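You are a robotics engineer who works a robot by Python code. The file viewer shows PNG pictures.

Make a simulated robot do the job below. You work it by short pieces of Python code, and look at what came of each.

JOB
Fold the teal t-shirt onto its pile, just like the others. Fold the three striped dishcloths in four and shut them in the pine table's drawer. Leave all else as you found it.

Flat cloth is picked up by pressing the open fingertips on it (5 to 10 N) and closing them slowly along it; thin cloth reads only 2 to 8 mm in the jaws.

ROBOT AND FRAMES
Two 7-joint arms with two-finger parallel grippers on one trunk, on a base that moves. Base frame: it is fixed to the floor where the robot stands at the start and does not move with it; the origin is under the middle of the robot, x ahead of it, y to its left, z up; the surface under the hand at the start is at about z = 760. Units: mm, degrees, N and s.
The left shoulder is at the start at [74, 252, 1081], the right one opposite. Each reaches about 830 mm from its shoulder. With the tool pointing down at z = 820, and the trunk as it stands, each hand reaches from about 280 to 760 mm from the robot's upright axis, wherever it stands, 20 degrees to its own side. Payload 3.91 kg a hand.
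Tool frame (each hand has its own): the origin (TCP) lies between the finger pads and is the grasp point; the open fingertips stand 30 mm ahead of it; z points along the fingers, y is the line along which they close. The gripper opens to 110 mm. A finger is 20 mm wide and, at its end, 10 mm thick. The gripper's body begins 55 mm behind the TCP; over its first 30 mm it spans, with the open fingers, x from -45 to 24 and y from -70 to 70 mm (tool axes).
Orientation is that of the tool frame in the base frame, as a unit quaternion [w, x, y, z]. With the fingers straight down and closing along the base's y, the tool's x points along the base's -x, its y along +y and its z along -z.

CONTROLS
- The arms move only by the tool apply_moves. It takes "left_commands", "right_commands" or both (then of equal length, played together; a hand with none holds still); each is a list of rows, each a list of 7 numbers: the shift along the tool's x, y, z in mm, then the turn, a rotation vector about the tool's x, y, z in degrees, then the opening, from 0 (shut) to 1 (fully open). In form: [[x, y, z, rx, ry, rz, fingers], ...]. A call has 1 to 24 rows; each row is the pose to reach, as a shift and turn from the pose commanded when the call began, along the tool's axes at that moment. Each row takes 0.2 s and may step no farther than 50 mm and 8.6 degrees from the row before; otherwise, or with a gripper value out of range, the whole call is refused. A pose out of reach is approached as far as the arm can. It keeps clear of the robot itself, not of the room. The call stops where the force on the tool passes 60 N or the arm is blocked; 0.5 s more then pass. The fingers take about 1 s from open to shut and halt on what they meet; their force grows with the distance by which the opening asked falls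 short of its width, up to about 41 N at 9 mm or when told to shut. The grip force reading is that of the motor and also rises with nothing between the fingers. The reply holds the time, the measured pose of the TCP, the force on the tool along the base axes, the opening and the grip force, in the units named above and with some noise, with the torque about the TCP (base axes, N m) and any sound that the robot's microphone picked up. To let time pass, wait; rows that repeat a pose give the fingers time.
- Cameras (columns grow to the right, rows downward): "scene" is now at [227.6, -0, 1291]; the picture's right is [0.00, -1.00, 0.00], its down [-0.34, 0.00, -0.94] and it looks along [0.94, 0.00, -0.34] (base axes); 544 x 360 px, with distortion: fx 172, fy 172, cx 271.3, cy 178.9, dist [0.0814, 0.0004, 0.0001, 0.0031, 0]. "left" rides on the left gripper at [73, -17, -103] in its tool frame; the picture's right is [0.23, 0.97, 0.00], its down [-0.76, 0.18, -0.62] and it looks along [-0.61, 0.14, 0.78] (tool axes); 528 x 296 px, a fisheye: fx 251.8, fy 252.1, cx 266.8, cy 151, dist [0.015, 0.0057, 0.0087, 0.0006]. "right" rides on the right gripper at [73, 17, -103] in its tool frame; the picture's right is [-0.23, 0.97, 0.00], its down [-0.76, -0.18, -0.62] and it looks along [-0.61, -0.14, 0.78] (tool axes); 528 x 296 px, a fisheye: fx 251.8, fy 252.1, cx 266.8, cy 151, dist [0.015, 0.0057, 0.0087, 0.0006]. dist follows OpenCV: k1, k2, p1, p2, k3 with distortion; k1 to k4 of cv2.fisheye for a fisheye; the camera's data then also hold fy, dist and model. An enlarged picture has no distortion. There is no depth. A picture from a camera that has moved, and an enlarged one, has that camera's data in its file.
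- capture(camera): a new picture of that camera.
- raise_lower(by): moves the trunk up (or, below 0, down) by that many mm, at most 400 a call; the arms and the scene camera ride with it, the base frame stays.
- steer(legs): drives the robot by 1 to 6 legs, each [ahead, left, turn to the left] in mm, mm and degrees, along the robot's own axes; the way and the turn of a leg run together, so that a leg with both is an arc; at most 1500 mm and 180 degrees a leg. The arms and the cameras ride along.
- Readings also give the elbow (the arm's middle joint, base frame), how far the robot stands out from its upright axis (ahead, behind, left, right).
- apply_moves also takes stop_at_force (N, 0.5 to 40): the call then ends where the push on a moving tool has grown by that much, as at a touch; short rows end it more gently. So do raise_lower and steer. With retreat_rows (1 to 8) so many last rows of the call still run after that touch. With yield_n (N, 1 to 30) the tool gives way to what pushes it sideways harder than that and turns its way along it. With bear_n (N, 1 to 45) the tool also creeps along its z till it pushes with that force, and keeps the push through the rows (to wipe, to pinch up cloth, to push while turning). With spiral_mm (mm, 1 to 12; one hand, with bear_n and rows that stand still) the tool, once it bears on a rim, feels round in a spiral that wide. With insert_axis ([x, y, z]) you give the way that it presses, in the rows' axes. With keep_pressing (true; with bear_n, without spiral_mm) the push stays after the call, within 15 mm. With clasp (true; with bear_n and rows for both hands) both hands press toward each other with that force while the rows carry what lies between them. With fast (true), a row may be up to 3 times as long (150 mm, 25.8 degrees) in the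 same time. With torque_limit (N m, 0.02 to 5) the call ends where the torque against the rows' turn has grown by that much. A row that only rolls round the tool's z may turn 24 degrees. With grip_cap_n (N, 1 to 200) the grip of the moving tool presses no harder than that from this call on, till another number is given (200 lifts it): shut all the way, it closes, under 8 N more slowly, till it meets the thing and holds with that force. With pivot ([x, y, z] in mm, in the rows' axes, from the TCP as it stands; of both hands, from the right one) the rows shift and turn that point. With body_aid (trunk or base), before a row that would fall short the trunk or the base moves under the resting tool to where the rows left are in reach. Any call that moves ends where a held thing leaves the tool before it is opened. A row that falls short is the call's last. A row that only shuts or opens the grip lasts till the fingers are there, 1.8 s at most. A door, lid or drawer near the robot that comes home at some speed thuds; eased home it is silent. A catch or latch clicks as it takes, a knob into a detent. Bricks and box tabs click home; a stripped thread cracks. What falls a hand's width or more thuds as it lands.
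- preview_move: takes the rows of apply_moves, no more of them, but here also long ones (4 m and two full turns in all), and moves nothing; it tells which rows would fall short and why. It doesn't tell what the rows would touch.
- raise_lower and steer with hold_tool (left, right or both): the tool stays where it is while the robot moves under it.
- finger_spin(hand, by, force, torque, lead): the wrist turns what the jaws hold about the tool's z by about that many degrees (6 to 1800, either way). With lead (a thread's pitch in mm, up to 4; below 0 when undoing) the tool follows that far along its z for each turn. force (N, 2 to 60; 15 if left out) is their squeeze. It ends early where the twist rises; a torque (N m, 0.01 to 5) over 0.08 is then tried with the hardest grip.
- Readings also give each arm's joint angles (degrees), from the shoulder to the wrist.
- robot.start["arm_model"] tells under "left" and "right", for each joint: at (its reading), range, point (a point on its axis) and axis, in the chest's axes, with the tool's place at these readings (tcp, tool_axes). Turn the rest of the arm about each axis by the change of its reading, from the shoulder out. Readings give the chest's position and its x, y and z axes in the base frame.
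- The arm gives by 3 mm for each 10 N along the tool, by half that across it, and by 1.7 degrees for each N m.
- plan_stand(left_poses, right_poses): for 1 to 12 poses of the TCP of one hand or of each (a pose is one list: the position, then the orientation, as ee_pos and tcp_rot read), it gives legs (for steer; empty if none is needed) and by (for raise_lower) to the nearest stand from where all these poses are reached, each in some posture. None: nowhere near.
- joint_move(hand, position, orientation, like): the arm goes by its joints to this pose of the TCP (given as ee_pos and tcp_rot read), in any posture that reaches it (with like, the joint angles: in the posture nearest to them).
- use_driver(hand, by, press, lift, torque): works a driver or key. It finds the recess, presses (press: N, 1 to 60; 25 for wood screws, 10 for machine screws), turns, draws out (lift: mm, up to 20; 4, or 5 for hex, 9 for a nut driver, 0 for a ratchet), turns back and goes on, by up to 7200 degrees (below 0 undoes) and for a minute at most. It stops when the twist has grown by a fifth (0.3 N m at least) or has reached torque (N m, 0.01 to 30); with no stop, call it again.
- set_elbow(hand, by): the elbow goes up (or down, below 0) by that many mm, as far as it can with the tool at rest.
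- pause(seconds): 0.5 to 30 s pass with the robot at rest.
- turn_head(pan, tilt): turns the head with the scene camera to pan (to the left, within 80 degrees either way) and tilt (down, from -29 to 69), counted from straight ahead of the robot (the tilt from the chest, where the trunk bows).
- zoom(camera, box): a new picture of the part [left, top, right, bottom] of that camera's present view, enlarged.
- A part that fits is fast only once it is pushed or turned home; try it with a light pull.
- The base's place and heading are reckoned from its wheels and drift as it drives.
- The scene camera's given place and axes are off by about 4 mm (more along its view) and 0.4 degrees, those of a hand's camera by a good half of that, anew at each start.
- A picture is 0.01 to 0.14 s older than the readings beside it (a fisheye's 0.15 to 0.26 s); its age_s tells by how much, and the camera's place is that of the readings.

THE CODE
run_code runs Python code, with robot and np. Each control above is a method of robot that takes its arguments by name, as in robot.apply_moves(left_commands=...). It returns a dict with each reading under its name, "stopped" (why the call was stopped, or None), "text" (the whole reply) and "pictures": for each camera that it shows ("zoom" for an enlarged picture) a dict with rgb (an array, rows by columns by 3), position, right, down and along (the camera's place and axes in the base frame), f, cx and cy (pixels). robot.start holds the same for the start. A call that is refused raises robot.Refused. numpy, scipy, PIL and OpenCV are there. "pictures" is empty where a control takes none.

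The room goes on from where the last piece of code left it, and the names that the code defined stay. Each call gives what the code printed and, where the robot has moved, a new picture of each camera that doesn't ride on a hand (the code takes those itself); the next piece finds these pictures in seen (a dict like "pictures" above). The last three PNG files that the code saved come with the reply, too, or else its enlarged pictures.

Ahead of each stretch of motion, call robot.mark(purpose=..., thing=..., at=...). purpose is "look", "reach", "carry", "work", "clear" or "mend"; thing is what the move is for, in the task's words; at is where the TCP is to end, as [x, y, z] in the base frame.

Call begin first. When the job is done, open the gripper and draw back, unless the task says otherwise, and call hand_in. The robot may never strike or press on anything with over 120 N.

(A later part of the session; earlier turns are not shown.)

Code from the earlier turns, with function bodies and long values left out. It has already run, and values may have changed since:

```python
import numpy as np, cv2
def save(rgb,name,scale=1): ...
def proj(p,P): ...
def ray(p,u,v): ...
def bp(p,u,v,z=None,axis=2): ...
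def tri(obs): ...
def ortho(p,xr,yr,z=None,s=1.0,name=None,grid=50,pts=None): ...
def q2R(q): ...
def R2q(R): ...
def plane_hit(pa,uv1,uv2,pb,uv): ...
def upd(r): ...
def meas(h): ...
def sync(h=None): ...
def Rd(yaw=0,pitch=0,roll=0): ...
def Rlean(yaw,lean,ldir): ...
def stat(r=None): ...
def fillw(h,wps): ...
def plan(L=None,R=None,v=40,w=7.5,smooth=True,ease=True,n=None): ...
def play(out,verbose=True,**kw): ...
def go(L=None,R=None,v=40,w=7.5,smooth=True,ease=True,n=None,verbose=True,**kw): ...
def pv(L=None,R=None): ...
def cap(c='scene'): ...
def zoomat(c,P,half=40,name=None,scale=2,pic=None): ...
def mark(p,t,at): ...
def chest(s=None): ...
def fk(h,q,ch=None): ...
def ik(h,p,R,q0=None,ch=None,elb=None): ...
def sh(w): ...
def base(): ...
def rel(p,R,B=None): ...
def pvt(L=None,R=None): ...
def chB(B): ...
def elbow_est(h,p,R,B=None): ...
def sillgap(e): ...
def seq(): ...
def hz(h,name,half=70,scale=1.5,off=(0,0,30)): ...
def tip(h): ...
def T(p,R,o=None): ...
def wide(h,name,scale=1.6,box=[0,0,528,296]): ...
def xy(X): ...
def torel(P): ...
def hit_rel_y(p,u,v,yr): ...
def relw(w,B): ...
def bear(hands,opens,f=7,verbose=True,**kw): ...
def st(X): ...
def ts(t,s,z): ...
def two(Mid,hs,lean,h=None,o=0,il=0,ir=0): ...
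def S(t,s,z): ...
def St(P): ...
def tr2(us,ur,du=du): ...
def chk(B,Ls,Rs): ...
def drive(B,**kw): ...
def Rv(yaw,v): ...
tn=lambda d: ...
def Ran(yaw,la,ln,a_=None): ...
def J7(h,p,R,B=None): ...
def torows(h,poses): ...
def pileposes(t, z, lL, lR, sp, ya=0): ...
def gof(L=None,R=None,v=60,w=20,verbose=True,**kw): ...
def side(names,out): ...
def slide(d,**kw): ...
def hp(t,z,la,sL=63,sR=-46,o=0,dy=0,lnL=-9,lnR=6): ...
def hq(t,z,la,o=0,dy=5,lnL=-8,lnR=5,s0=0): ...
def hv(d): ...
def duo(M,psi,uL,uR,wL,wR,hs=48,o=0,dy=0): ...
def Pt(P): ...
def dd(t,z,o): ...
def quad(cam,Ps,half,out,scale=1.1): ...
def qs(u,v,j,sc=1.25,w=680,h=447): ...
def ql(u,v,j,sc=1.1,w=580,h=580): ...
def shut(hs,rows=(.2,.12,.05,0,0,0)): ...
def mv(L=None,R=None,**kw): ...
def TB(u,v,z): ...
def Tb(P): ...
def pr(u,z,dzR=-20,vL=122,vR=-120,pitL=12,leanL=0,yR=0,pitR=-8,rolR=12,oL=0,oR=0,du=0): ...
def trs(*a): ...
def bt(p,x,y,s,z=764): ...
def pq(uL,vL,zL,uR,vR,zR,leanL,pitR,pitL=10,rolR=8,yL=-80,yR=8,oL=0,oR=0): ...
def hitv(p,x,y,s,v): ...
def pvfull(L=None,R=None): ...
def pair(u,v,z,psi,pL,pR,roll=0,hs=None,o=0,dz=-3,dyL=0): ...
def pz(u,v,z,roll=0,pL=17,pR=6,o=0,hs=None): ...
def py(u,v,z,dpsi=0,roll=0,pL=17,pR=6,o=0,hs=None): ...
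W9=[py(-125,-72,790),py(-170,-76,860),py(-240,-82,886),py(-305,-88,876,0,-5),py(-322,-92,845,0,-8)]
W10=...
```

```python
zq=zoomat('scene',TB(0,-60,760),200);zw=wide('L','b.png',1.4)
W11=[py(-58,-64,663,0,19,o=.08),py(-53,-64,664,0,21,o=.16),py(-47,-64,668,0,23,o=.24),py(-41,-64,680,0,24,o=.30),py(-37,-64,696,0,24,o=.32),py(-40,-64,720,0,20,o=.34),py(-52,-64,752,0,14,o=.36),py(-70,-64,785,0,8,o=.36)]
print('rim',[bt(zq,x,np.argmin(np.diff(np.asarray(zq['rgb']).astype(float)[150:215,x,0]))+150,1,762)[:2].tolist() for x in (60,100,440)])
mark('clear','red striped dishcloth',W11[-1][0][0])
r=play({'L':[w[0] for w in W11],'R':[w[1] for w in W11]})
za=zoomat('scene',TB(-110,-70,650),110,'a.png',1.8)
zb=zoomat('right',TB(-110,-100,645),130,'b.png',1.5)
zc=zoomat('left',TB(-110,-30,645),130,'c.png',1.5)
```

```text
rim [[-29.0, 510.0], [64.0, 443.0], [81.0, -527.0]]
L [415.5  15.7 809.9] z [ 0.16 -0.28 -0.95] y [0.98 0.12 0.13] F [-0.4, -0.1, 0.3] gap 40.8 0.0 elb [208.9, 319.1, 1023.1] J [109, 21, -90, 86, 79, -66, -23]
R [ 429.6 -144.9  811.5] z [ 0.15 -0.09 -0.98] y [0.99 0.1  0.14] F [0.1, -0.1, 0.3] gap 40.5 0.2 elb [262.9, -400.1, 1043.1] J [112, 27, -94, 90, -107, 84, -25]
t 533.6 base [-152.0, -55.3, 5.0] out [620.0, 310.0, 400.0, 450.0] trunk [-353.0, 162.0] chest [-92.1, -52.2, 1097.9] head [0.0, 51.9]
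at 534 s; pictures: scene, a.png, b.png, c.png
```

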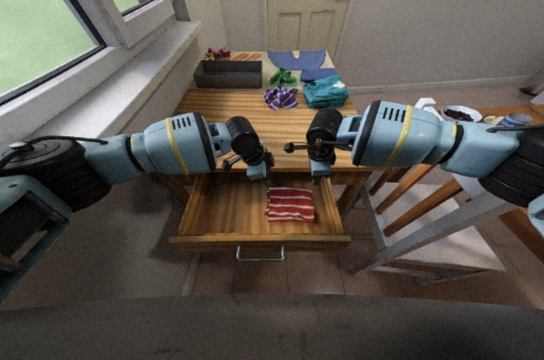

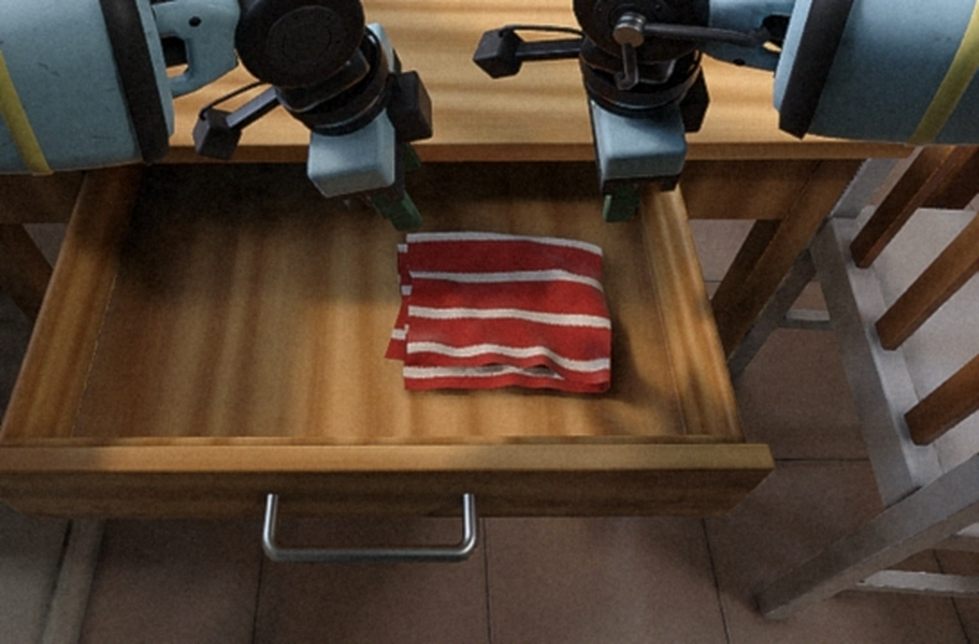

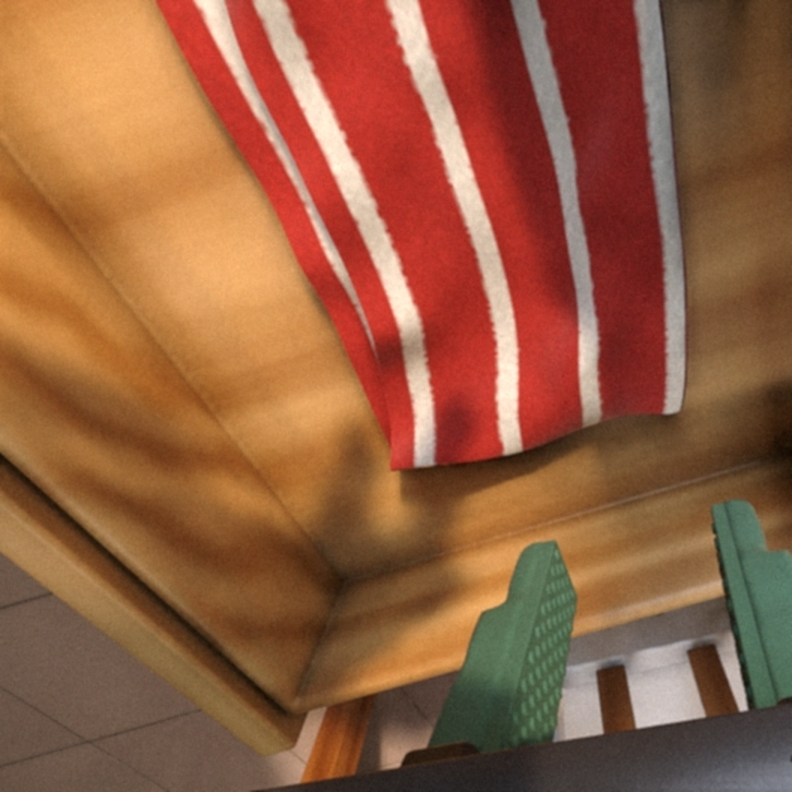

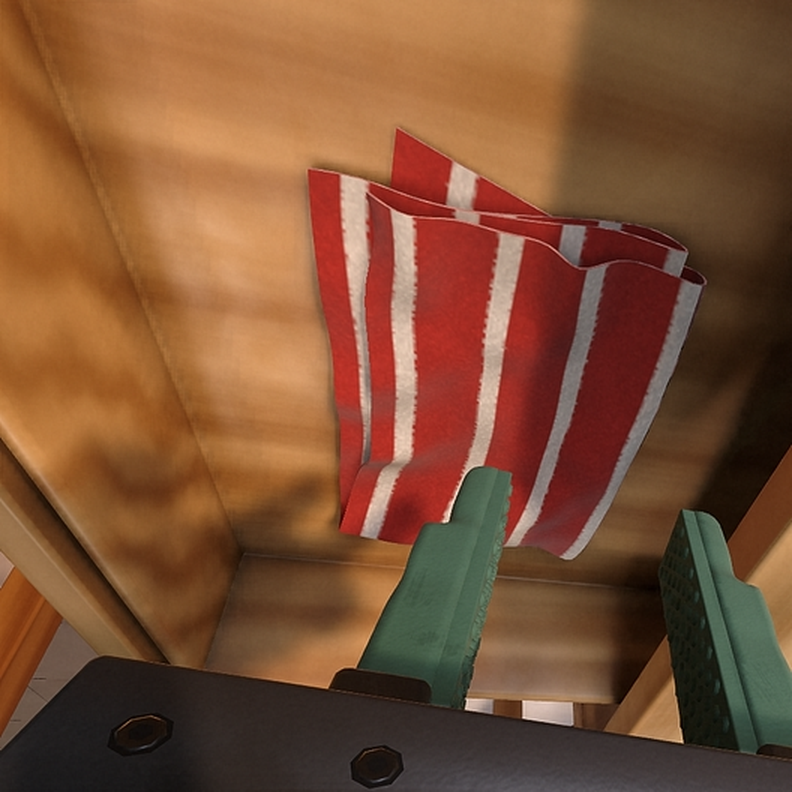

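```python
for nm,a in [('hem R',((zb,391,469,1.5),(zc,340,530,1.5))),('hem R s',((zb,391,469,1.5),(za,609,391,1.8))),('closed',((zb,683,411,1.5),(zc,570,558,1.5))),('closed s',((zb,683,411,1.5),(za,602,247,1.8))),('hem L',((zc,308,168,1.5),(za,405,390,1.8))),('bot L',((zc,397,127,1.5),(za,385,358,1.8))),('fold L',((zc,706,281,1.5),(za,407,233,1.8)))]:
    t=trs(*a);print(nm,Tb(t[0]),t[1])
zg=zoomat('scene',[760,-310,775],110,'a.png',1.9)
zp=zoomat('scene',[980,-10,775],110,'b.png',1.9)
zw=wide('R','c.png',1.5)
```

```text
hem R [-164.9 -144.6  664.9] [0.1, 0.1]
hem R s [-169.3 -152.7  652.9] [3.6, 3.6]
closed [ -31.4 -158.8  655.2] [0.9, 0.9]
closed s [ -30.6 -165.   653.5] [5.1, 5.1]
hem L [-163.3   13.2  634.8] [4.8, 4.8]
bot L [-132.9   31.2  631.4] [5.1, 5.1]
fold L [ -6.3  11.7 637.6] [3.9, 3.9]
at 534 s; pictures: a.png, b.png, c.png
```

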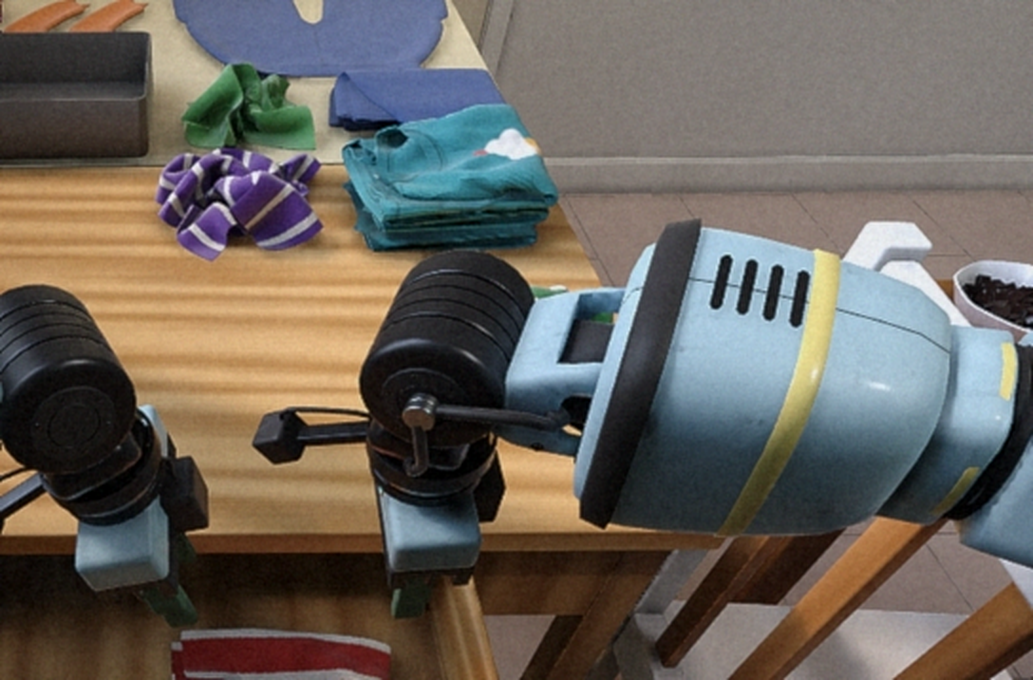

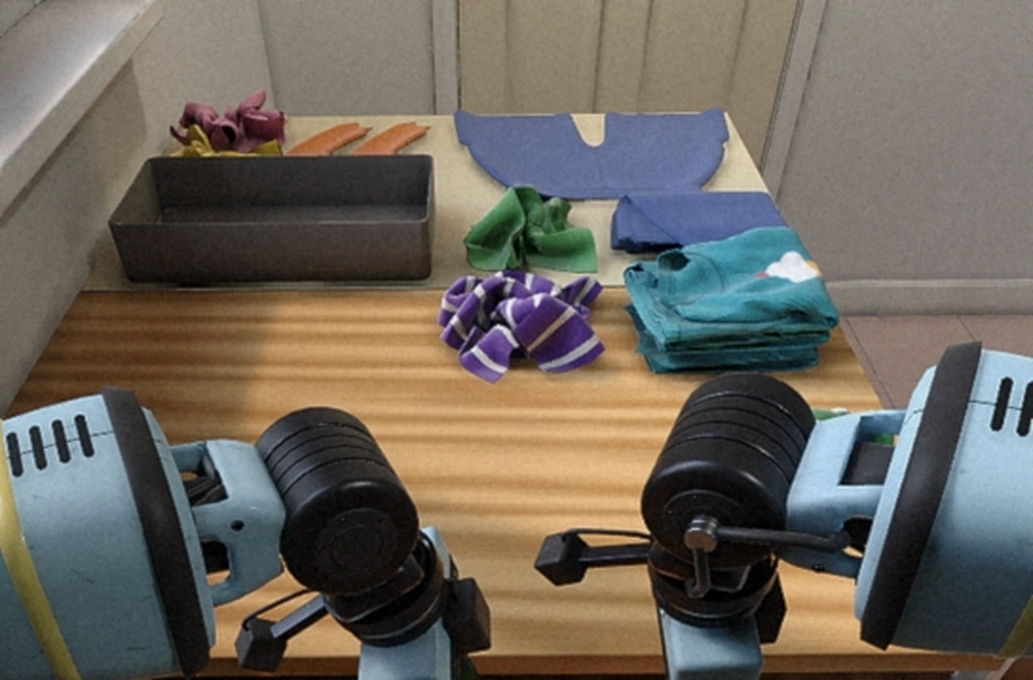

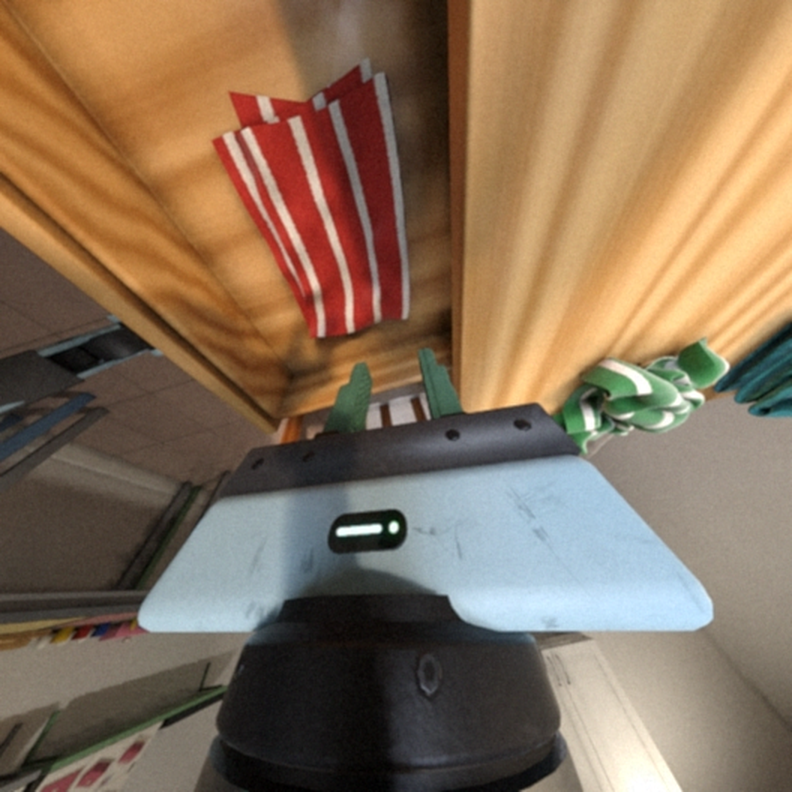

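```python
B1=(84,-62,4.8);b,hb=base();disp=np.array([B1[0]-b[0],B1[1]-b[1],0])
HR=TB(195,-305,900);HL=TB(110,50,880)
chk(B1,[T(HL,Rd(-85,15,5))],[T(HR,Rd(0,10,0))])
Wl=[T(TB(-95,35,845),Rd(-85,16,6),.3),T(HL-disp,Rd(-85,15,5),.28)]
Wr=[T(TB(-62,-205,860),Rd(-45,6,4),.36),T(HR-disp,Rd(0,10,0),.36)]
mark('reach','green striped dishcloth',T(HR,Rd(0,10,0))[0])
r=mv(L=Wl,R=Wr,v=40,verbose=False)
zred=zoomat('right',TB(-100,-120,650),130,'c.png',1.4)
r=drive(B1)
zg=zoomat('right',TB(235,-320,775),125,'a.png',1.8)
zs=zoomat('scene',TB(235,-320,775),120,'b.png',1.8)
```

```text
(84, -62, 4.8) L d440 w(502,133) sg135 | R d492 w(568,-274)
L [594.5  63.8 905.4] z [ 0.11 -0.25 -0.96] y [0.99 0.11 0.09] F [-0.2, 0.0, -0.1] gap 31.8 0.0 elb [418.1, 377.9, 1073.9] J [116, 33, -85, 104, 87, -76, -19]
R [ 705.1 -290.2  926. ] z [ 0.17 -0.   -0.98] y [0.01 1.   0.  ] F [0.0, 0.4, 0.4] gap 40.5 0.1 elb [451.0, -505.1, 1102.0] J [123, 46, -90, 91, -95, 85, -129]
t 538.9 base [88.7, -63.8, 4.8] out [630.0, 300.0, 470.0, 540.0] trunk [-354.0, 161.0] chest [143.7, -58.7, 1099.7] head [0.0, 51.9]
at 539 s; pictures: scene, c.png, a.png, b.png
```

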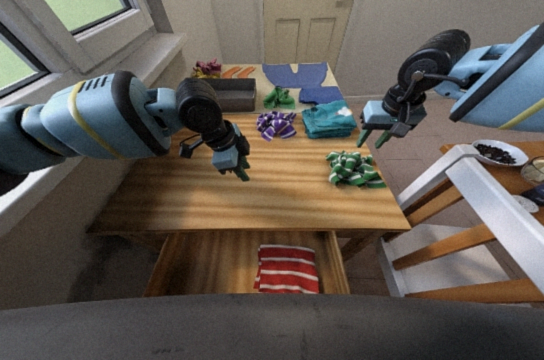

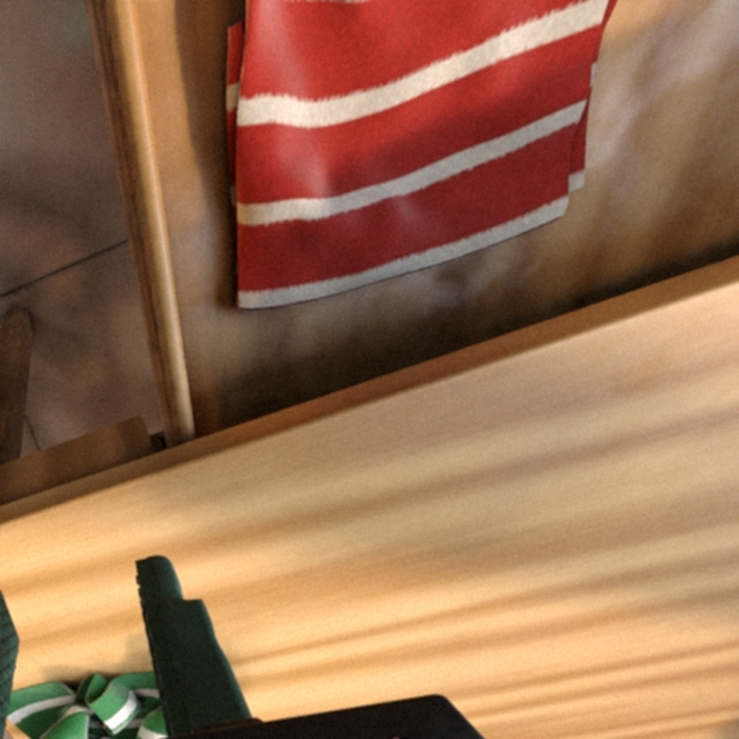

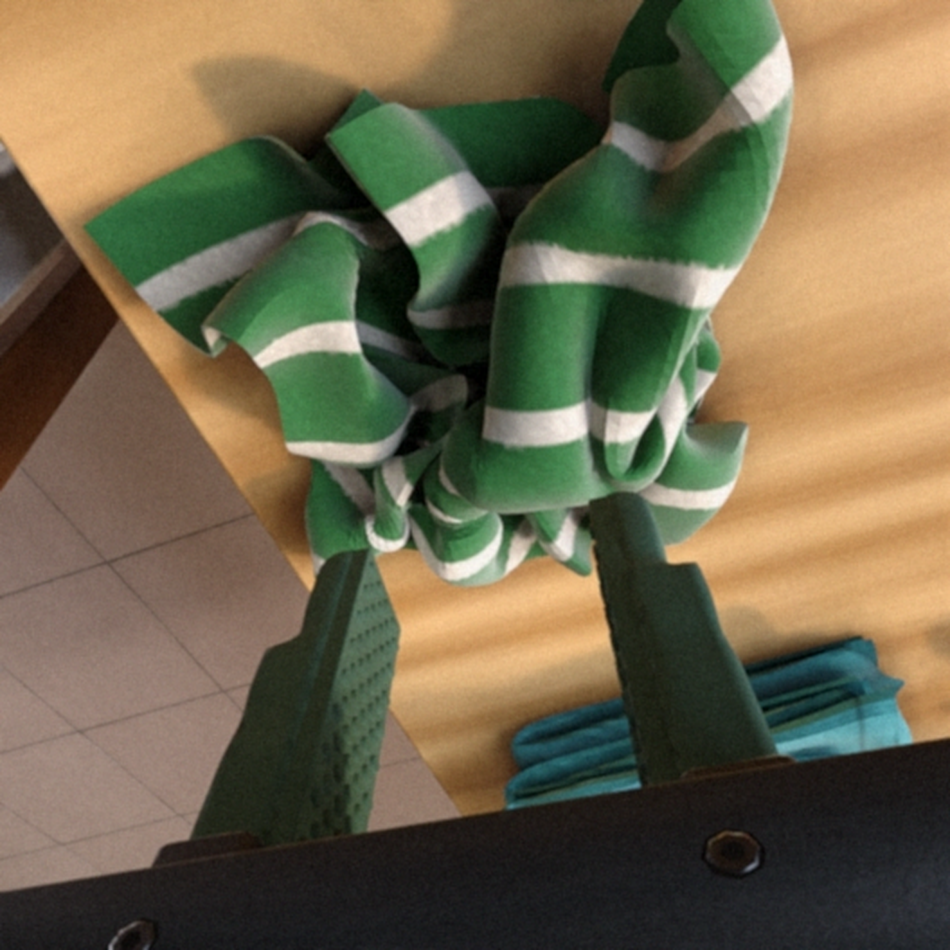

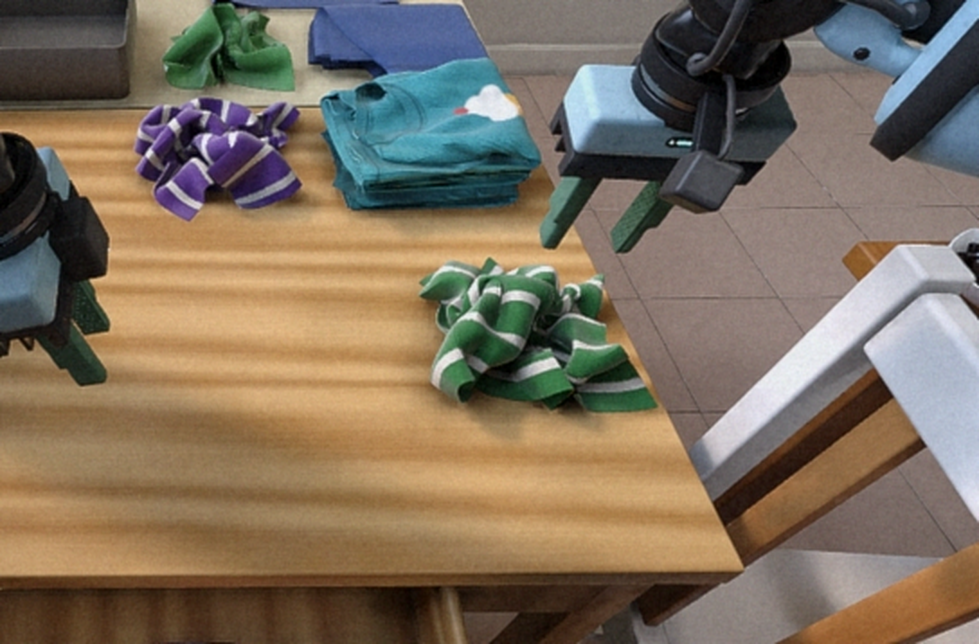

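```python
zs1=zoomat('scene',TB(250,-330,780),55,'a.png',1.9)
zg1=zoomat('right',TB(290,-370,780),70,'b.png',1.6)
zg2=zoomat('right',TB(170,-290,775),110,'c.png',1.6)
print(bt(zg,86,226,1.8),bt(zs,657,406,1.8),[Tb(trs((zg,86,226,1.8),(zs,657,406,1.8))[0])])
```

```text
[ 142. -408.  764.] [ 149. -416.  764.] [array([ 139.4, -402.8,  778.4])]
at 539 s; pictures: a.png, b.png, c.png
```

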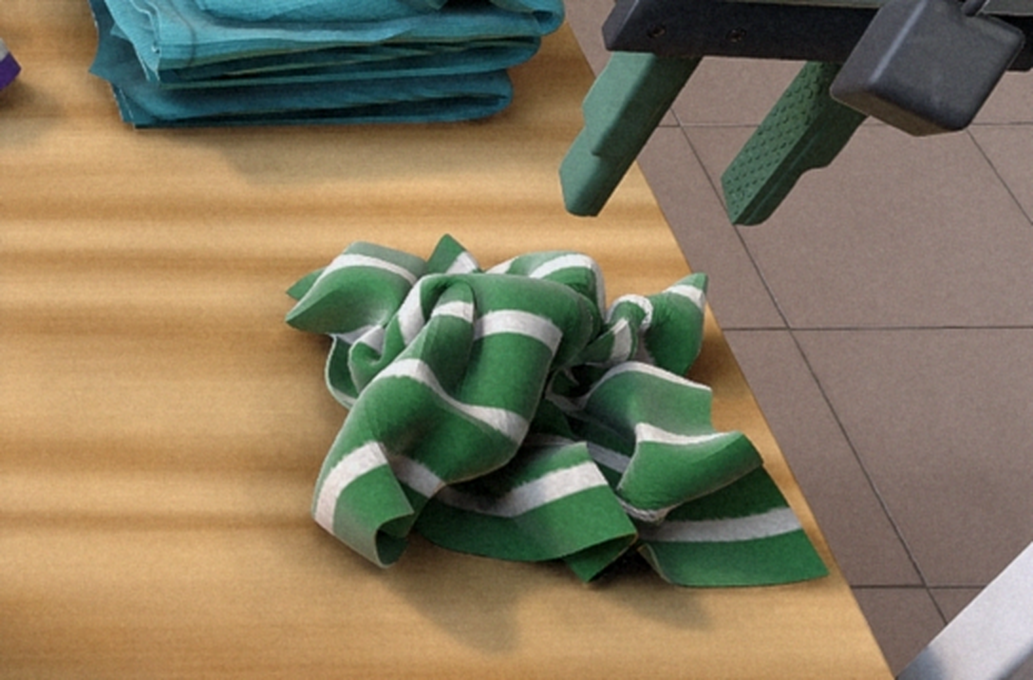

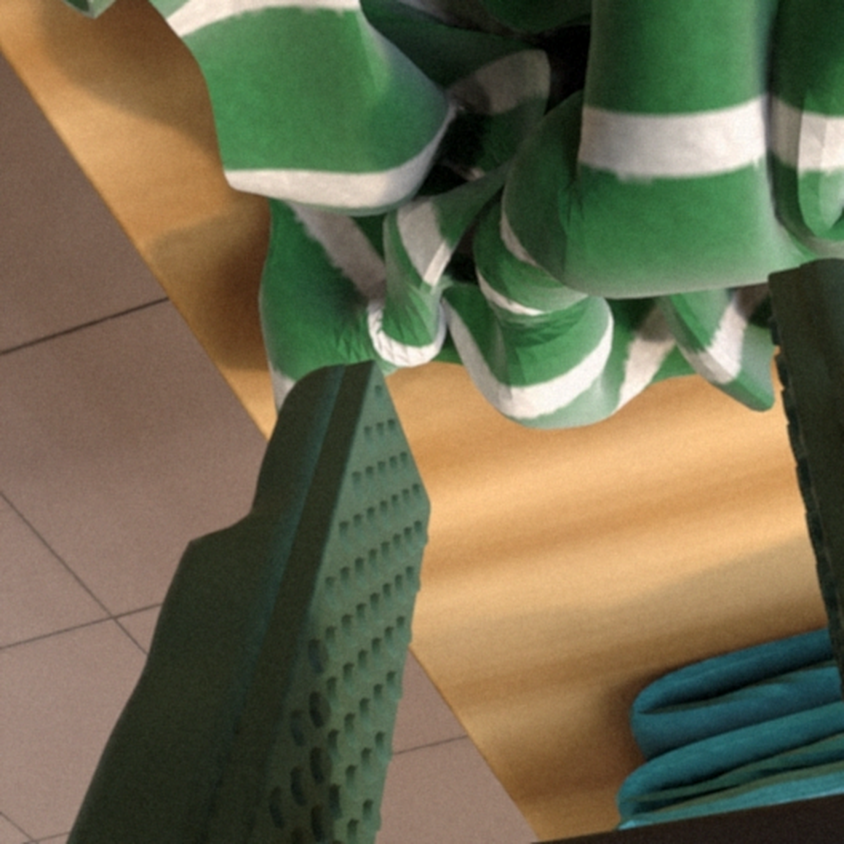

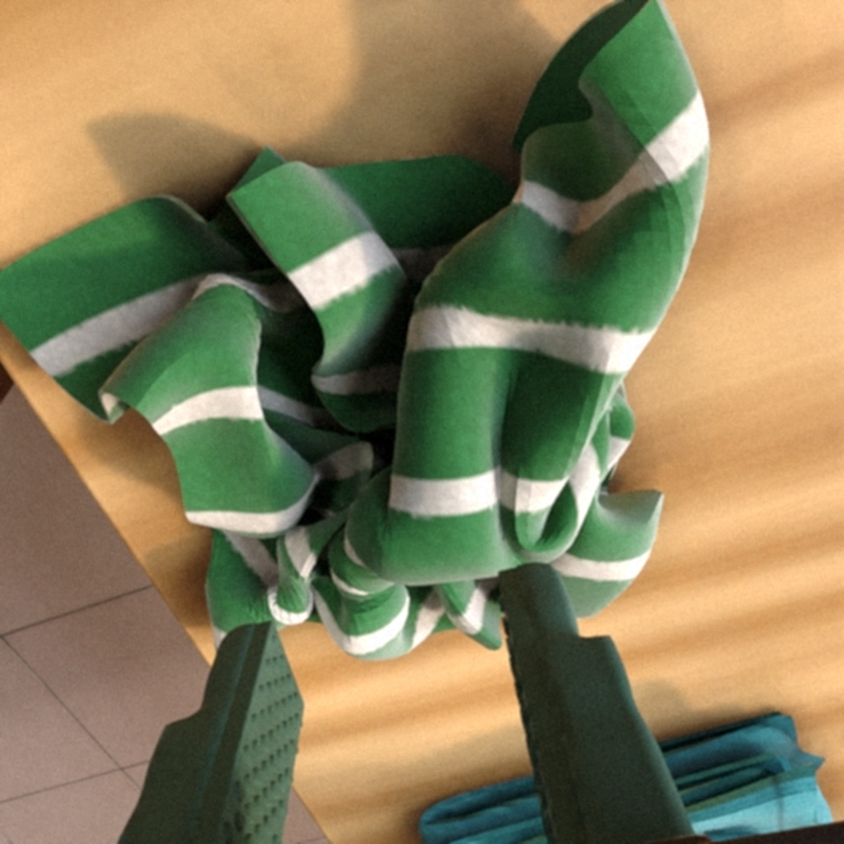

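```python
for z in (765,785,805): print(z,bt(zs1,703,274,1.9,z))
B=(88.7,-63.8,4.8)
W=[T(TB(285,-372,858),Rd(0,18,-4),.34)]
chk(B,[],W);print(elbow_est('R',W[0][0],W[0][1],B))
mark('reach','green striped dishcloth',W[0][0])
r=mv(R=W,v=30)
zg=zoomat('right',TB(305,-385,780),75,'a.png',1.7)
zs=zoomat('scene',TB(300,-380,780),55,'b.png',1.9)
```

```text
765 [ 306. -424.  765.]
785 [ 285. -408.  785.]
805 [ 264. -392.  805.]
(88.7, -63.8, 4.8) R d558 w(625,-322)
(array([ 468.95984893, -478.48089689, 1075.98474145]), np.float64(557.8943026721973))
L [594.5  63.9 905.6] z [ 0.11 -0.25 -0.96] y [0.99 0.11 0.09] F [-0.1, 0.2, 0.1] gap 31.8 0.0 elb [418.1, 377.9, 1073.9] J [116, 33, -85, 104, 87, -76, -19]
R [ 796.  -345.9  884.4] z [ 0.31 -0.07 -0.95] y [ 0.02  1.   -0.06] F [0.0, 0.1, 0.3] gap 37.5 0.0 elb [467.1, -481.9, 1080.9] J [118, 41, -91, 70, -104, 74, -142]
t 541.2 base [89.1, -63.7, 4.8] out [710.0, 300.0, 470.0, 520.0] trunk [-354.0, 161.0] chest [143.7, -58.6, 1099.8] head [0.0, 51.9]
at 541 s; pictures: scene, a.png, b.png
```

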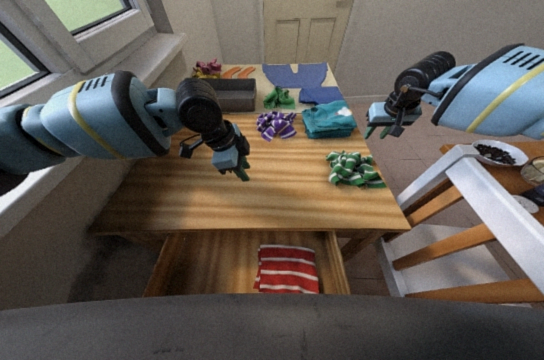

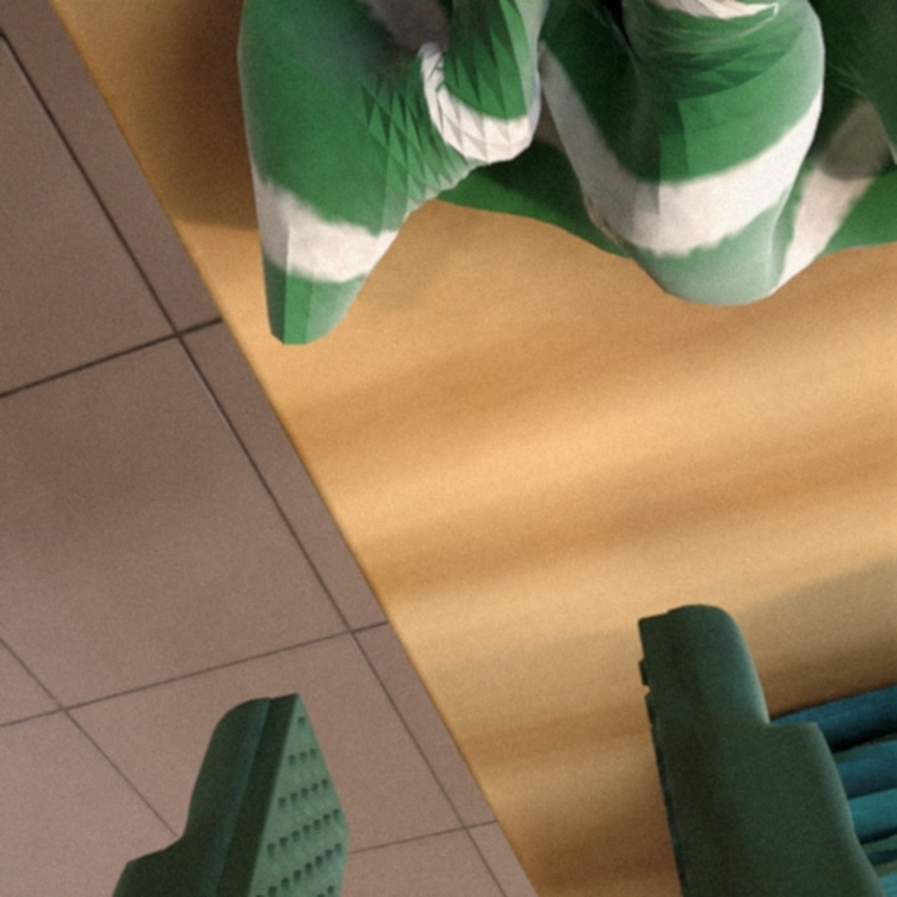

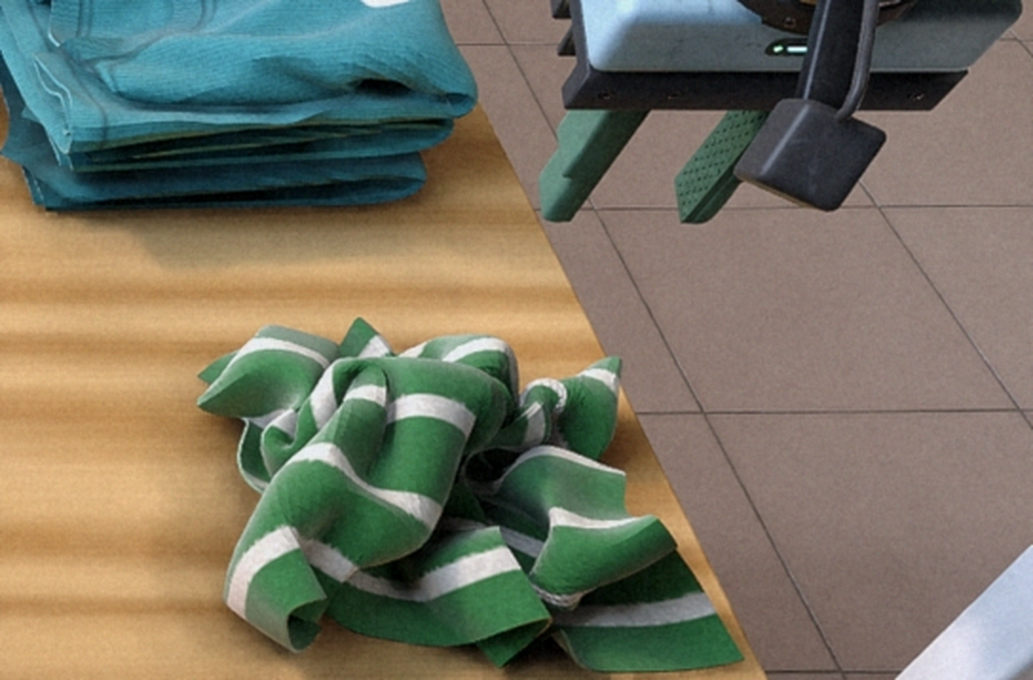

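```python
t=trs((zg,290,343,1.7),(zs,617,357,1.9));print(Tb(t[0]),t[1])
t=trs((zg,300,250,1.7),(zs,606,378,1.9));print(Tb(t[0]),t[1])
t=trs((zg,490,160,1.7),(zg1,405,364,1.6));print('knob',Tb(t[0]),t[1])
t=trs((zg,255,165,1.7),(zg1,272,372,1.6));print('stripe edge',Tb(t[0]),t[1])
t=trs((zg,490,150,1.7),(zs,547,385,1.9));print('knob s',Tb(t[0]),t[1])
for z in (785,800,815): print(z,bt(zg,290,343,1.7,z),bt(zg,270,100,1.7,z))
print('edge',bt(zg,218,320,1.7,762),bt(zg,385,622,1.7,762))
```

```text
[ 263.4 -391.9  805.3] [0.7, 0.7]
[ 254.4 -386.1  802.5] [1.0, 1.0]
knob [ 251.9 -361.5  800.8] [0.1, 0.1]
stripe edge [ 243.9 -386.7  801.8] [1.2, 1.2]
knob s [ 249.8 -360.6  803.6] [0.5, 0.5]
785 [ 274. -400.  785.] [ 244. -388.  785.]
800 [ 266. -394.  800.] [ 238. -383.  800.]
815 [ 258. -389.  815.] [ 232. -379.  815.]
edge [ 280. -417.  762.] [ 349. -416.  762.]
at 541 s; pictures: none, as the robot has not moved
```

```python
RG=Rd(-16,10,0)
W=[T(TB(268,-391,830),Rd(-10,13,-1),.3),T(TB(261,-392,806),RG,.28),T(TB(260,-392,788),RG,.28)]
chk(B,[],W[-1:]);print(elbow_est('R',W[-1][0],W[-1][1],B))
mark('reach','green striped dishcloth',W[-1][0])
r=mv(R=W,v=18)
zg=zoomat('right',TB(258,-390,795),55,'a.png',1.5)
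zs=zoomat('scene',TB(255,-385,790),45,'b.png',1.6)
```

```text
(88.7, -63.8, 4.8) R d574 w(630,-349)
(array([ 465.82426289, -477.32009559, 1043.36378029]), np.float64(573.6288143749757))
L [594.6  64.  905.6] z [ 0.11 -0.25 -0.96] y [0.99 0.11 0.09] F [0.1, 0.1, 0.0] gap 31.8 0.1 elb [418.1, 377.9, 1073.9] J [116, 33, -85, 104, 87, -76, -19]
R [ 776.4 -367.6  815.5] z [ 0.16 -0.05 -0.99] y [ 0.27  0.96 -0.  ] F [0.0, -0.4, 0.4] gap 32.7 0.0 elb [466.1, -480.1, 1050.0] J [112, 40, -91, 65, -100, 74, -133]
t 542.8 base [89.1, -63.8, 4.8] out [700.0, 300.0, 470.0, 510.0] trunk [-354.0, 161.0] chest [143.7, -58.5, 1099.8] head [0.0, 51.9]
at 543 s; pictures: scene, a.png, b.png
```

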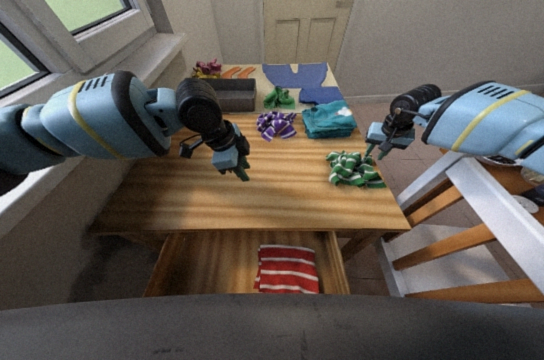

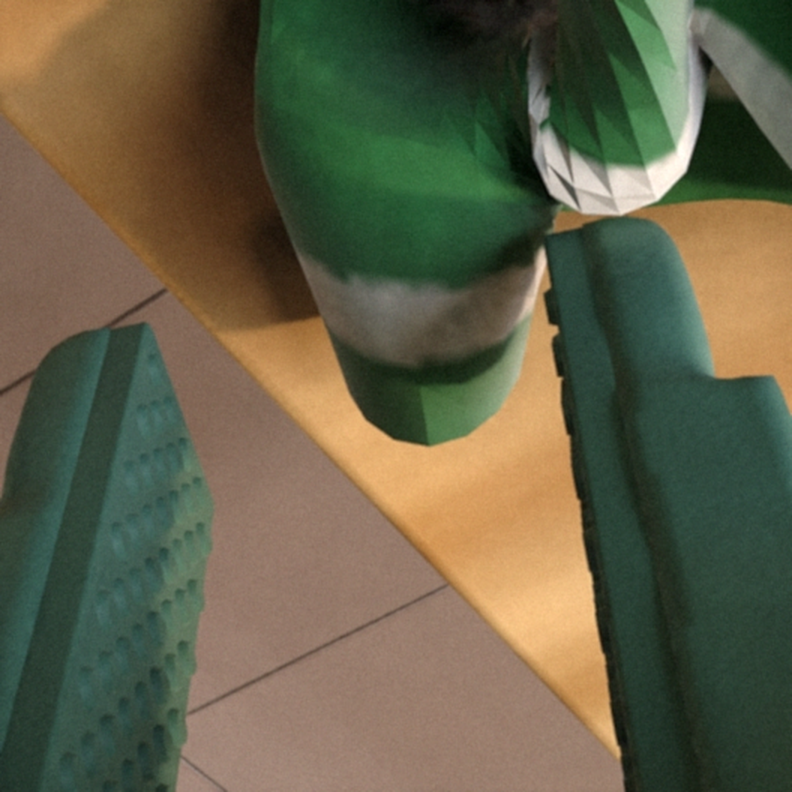

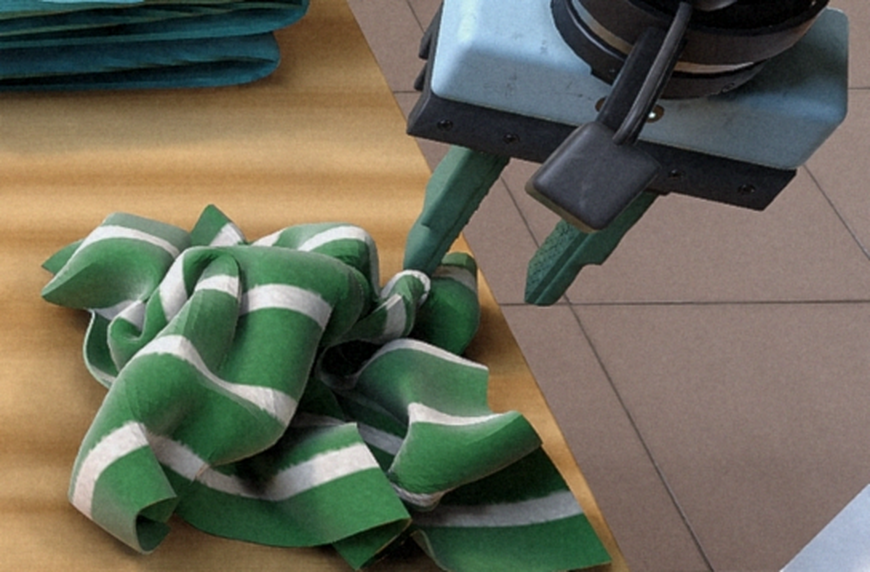

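```python
t=trs((zg,430,443,1.5),(zs,462,252,1.6));print('tip',Tb(t[0]),t[1])
t=trs((zg,300,265,1.5),(zs,478,285,1.6));print('stripe edge',Tb(t[0]),t[1])
t=trs((zg,148,325,1.5),(zs,528,300,1.6));print('R finger corner',Tb(t[0]),t[1])
p,R=meas('R');print(Tb(p+R.apply([10,-16.3,30])),Tb(p+R.apply([10,16.3,30])),Tb(tip('R')))
for q in ([10,-16.3,30],[-10,-16.3,30],[10,16.3,30],[-10,16.3,30],[0,0,30],[0,0,15]):
    print(q,(np.array(proj(zg,p+R.apply(q)))*1.5).round(),(np.array(proj(zs,p+R.apply(q)))*1.6).round())
```

```text
tip [ 256.4 -383.5  806.7] [2.5, 2.5]
stripe edge [ 231.8 -377.8  815.1] [2.5, 2.5]
R finger corner [ 228.8 -392.3  813. ] [1.0, 1.0]
[ 244.2 -403.5  784.3] [ 255.6 -373.   784.2] [ 260. -392.  788.]
[10, -16.3, 30] [168. 296.] [504. 323.]
[-10, -16.3, 30] [234. 487.] [509. 282.]
[10, 16.3, 30] [544. 214.] [413. 302.]
[-10, 16.3, 30] [582. 418.] [419. 261.]
[0, 0, 30] [380. 358.] [461. 292.]
[0, 0, 15] [380. 450.] [478. 268.]
at 543 s; pictures: none, as the robot has not moved
```

```python
for z in (770,777,785,792,800,808): print(z,bt(zg,430,443,1.5,z),np.round([274-(z-785)*8/15,-400+(z-785)*5.7/15]))
```

```text
770 [ 282. -400.  770.] [ 282. -406.]
777 [ 277. -397.  777.] [ 278. -403.]
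785 [ 271. -394.  785.] [ 274. -400.]
792 [ 265. -391.  792.] [ 270. -397.]
800 [ 259. -387.  800.] [ 266. -394.]
808 [ 253. -384.  808.] [ 262. -391.]
at 543 s; pictures: none, as the robot has not moved
```

```python
W=[T(TB(268,-395,782),RG,.28),T(TB(268,-395,768),RG,.28)]
mark('reach','green striped dishcloth',W[-1][0])
r=mv(R=W,v=10,verbose=False)
zg0=zoomat('right',TB(266,-394,775),55,'c.png',1.2)
shut('R',rows=(.2,.12,.05,0,0))
mark('carry','green striped dishcloth',T(TB(225,-335,880),Rd(-30,6,0))[0])
r=mv(R=[T(TB(262,-388,800),RG,0),T(TB(225,-335,880),Rd(-30,6,0),0)],v=26)
zg=hz('R','a.png',80,1.5,off=(0,0,50))
zs=zoomat('scene',TB(225,-335,850),70,'b.png',1.8)
```

```text
L [594.5  63.9 905.7] z [ 0.11 -0.25 -0.96] y [0.99 0.11 0.09] F [0.0, 0.0, -0.1] gap 31.8 0.0 elb [418.1, 377.9, 1073.9] J [117, 33, -85, 104, 87, -77, -19]
R [ 738.2 -313.8  907.6] z [ 0.09 -0.05 -0.99] y [0.5  0.87 0.  ] F [-0.1, -0.6, 0.0] gap 1.8 37.5 elb [468.0, -480.9, 1092.8] J [121, 41, -89, 76, -95, 88, -109]
t 552.4 base [89.1, -63.8, 4.8] out [670.0, 300.0, 470.0, 520.0] trunk [-354.0, 161.0] chest [143.6, -58.6, 1099.7] head [0.0, 51.9]
at 552 s; pictures: scene, c.png, a.png, b.png
```

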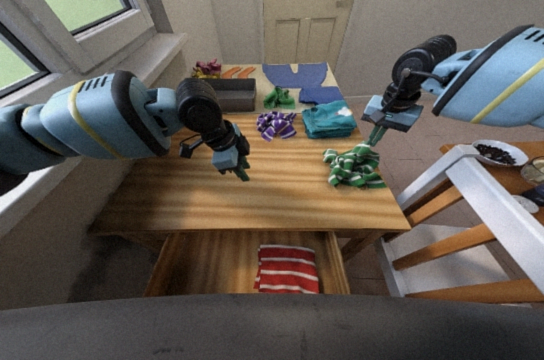

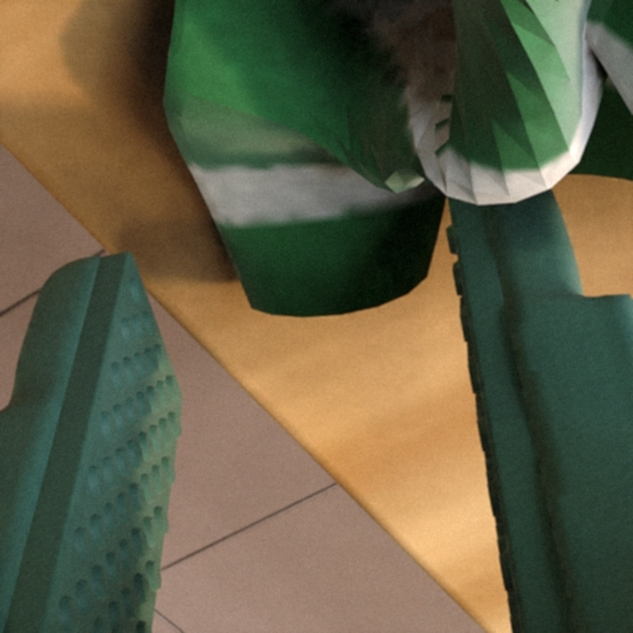

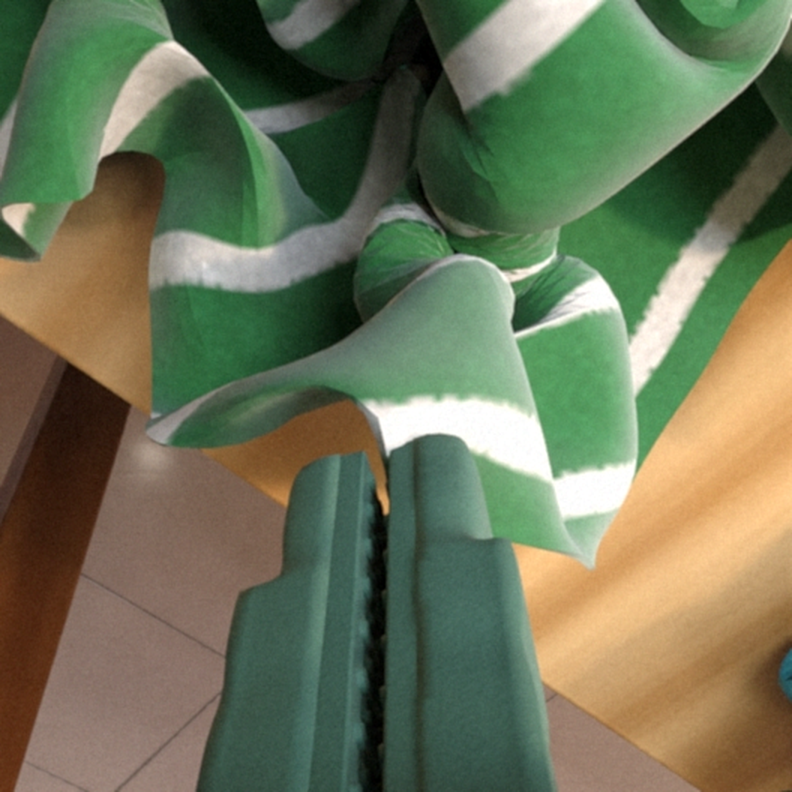

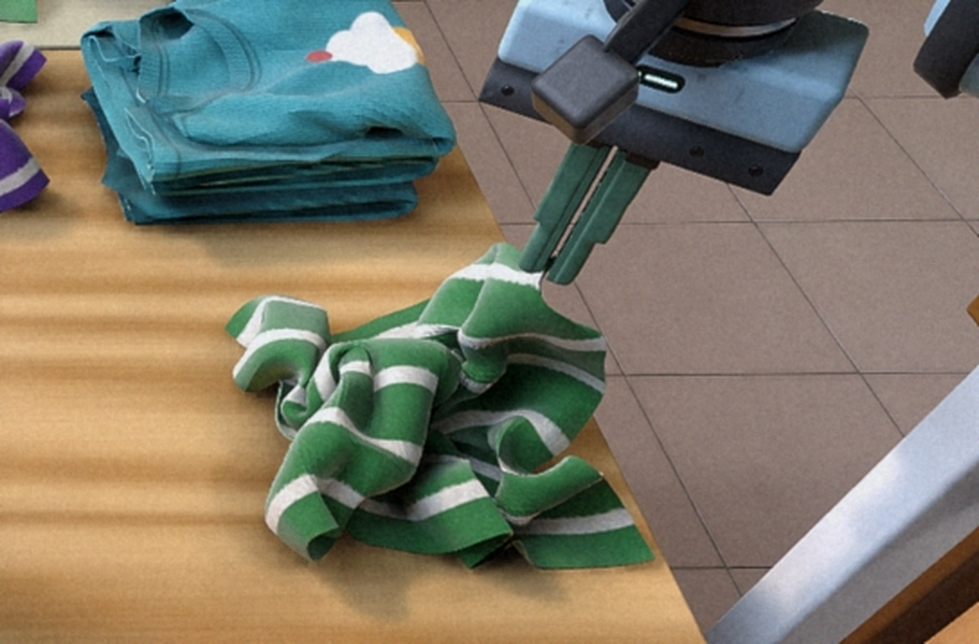

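```python
W=[T(TB(200,-275,965),Rd(-50,2,0),0),T(TB(170,-200,1050),Rd(-70,-4,0),0),T(TB(150,-130,1105),Rd(-85,-10,0),0)]
mark('carry','green striped dishcloth',W[-1][0])
r=mv(R=W,v=32)
zs=zoomat('scene',TB(150,-140,930),190,'a.png',1.8)
zl=wide('L','b.png',1.6)
zr=wide('R','c.png',1.5)
```

```text
L [594.5  63.9 905.6] z [ 0.11 -0.25 -0.96] y [0.99 0.11 0.09] F [-0.3, 0.0, 0.4] gap 31.8 0.0 elb [418.1, 377.9, 1073.9] J [116, 33, -85, 104, 87, -76, -19]
R [ 649.8 -122.1 1132.8] z [-0.01  0.18 -0.98] y [1.   0.09 0.  ] F [-0.3, -0.5, -0.6] gap 1.8 37.9 elb [484.9, -388.0, 1205.9] J [141, 23, -81, 74, -69, 101, -33]
t 555.2 base [89.1, -63.8, 4.8] out [610.0, 300.0, 470.0, 430.0] trunk [-354.0, 161.0] chest [143.4, -58.6, 1100.4] head [0.0, 51.9]
at 558 s; pictures: scene, a.png, b.png, c.png
```

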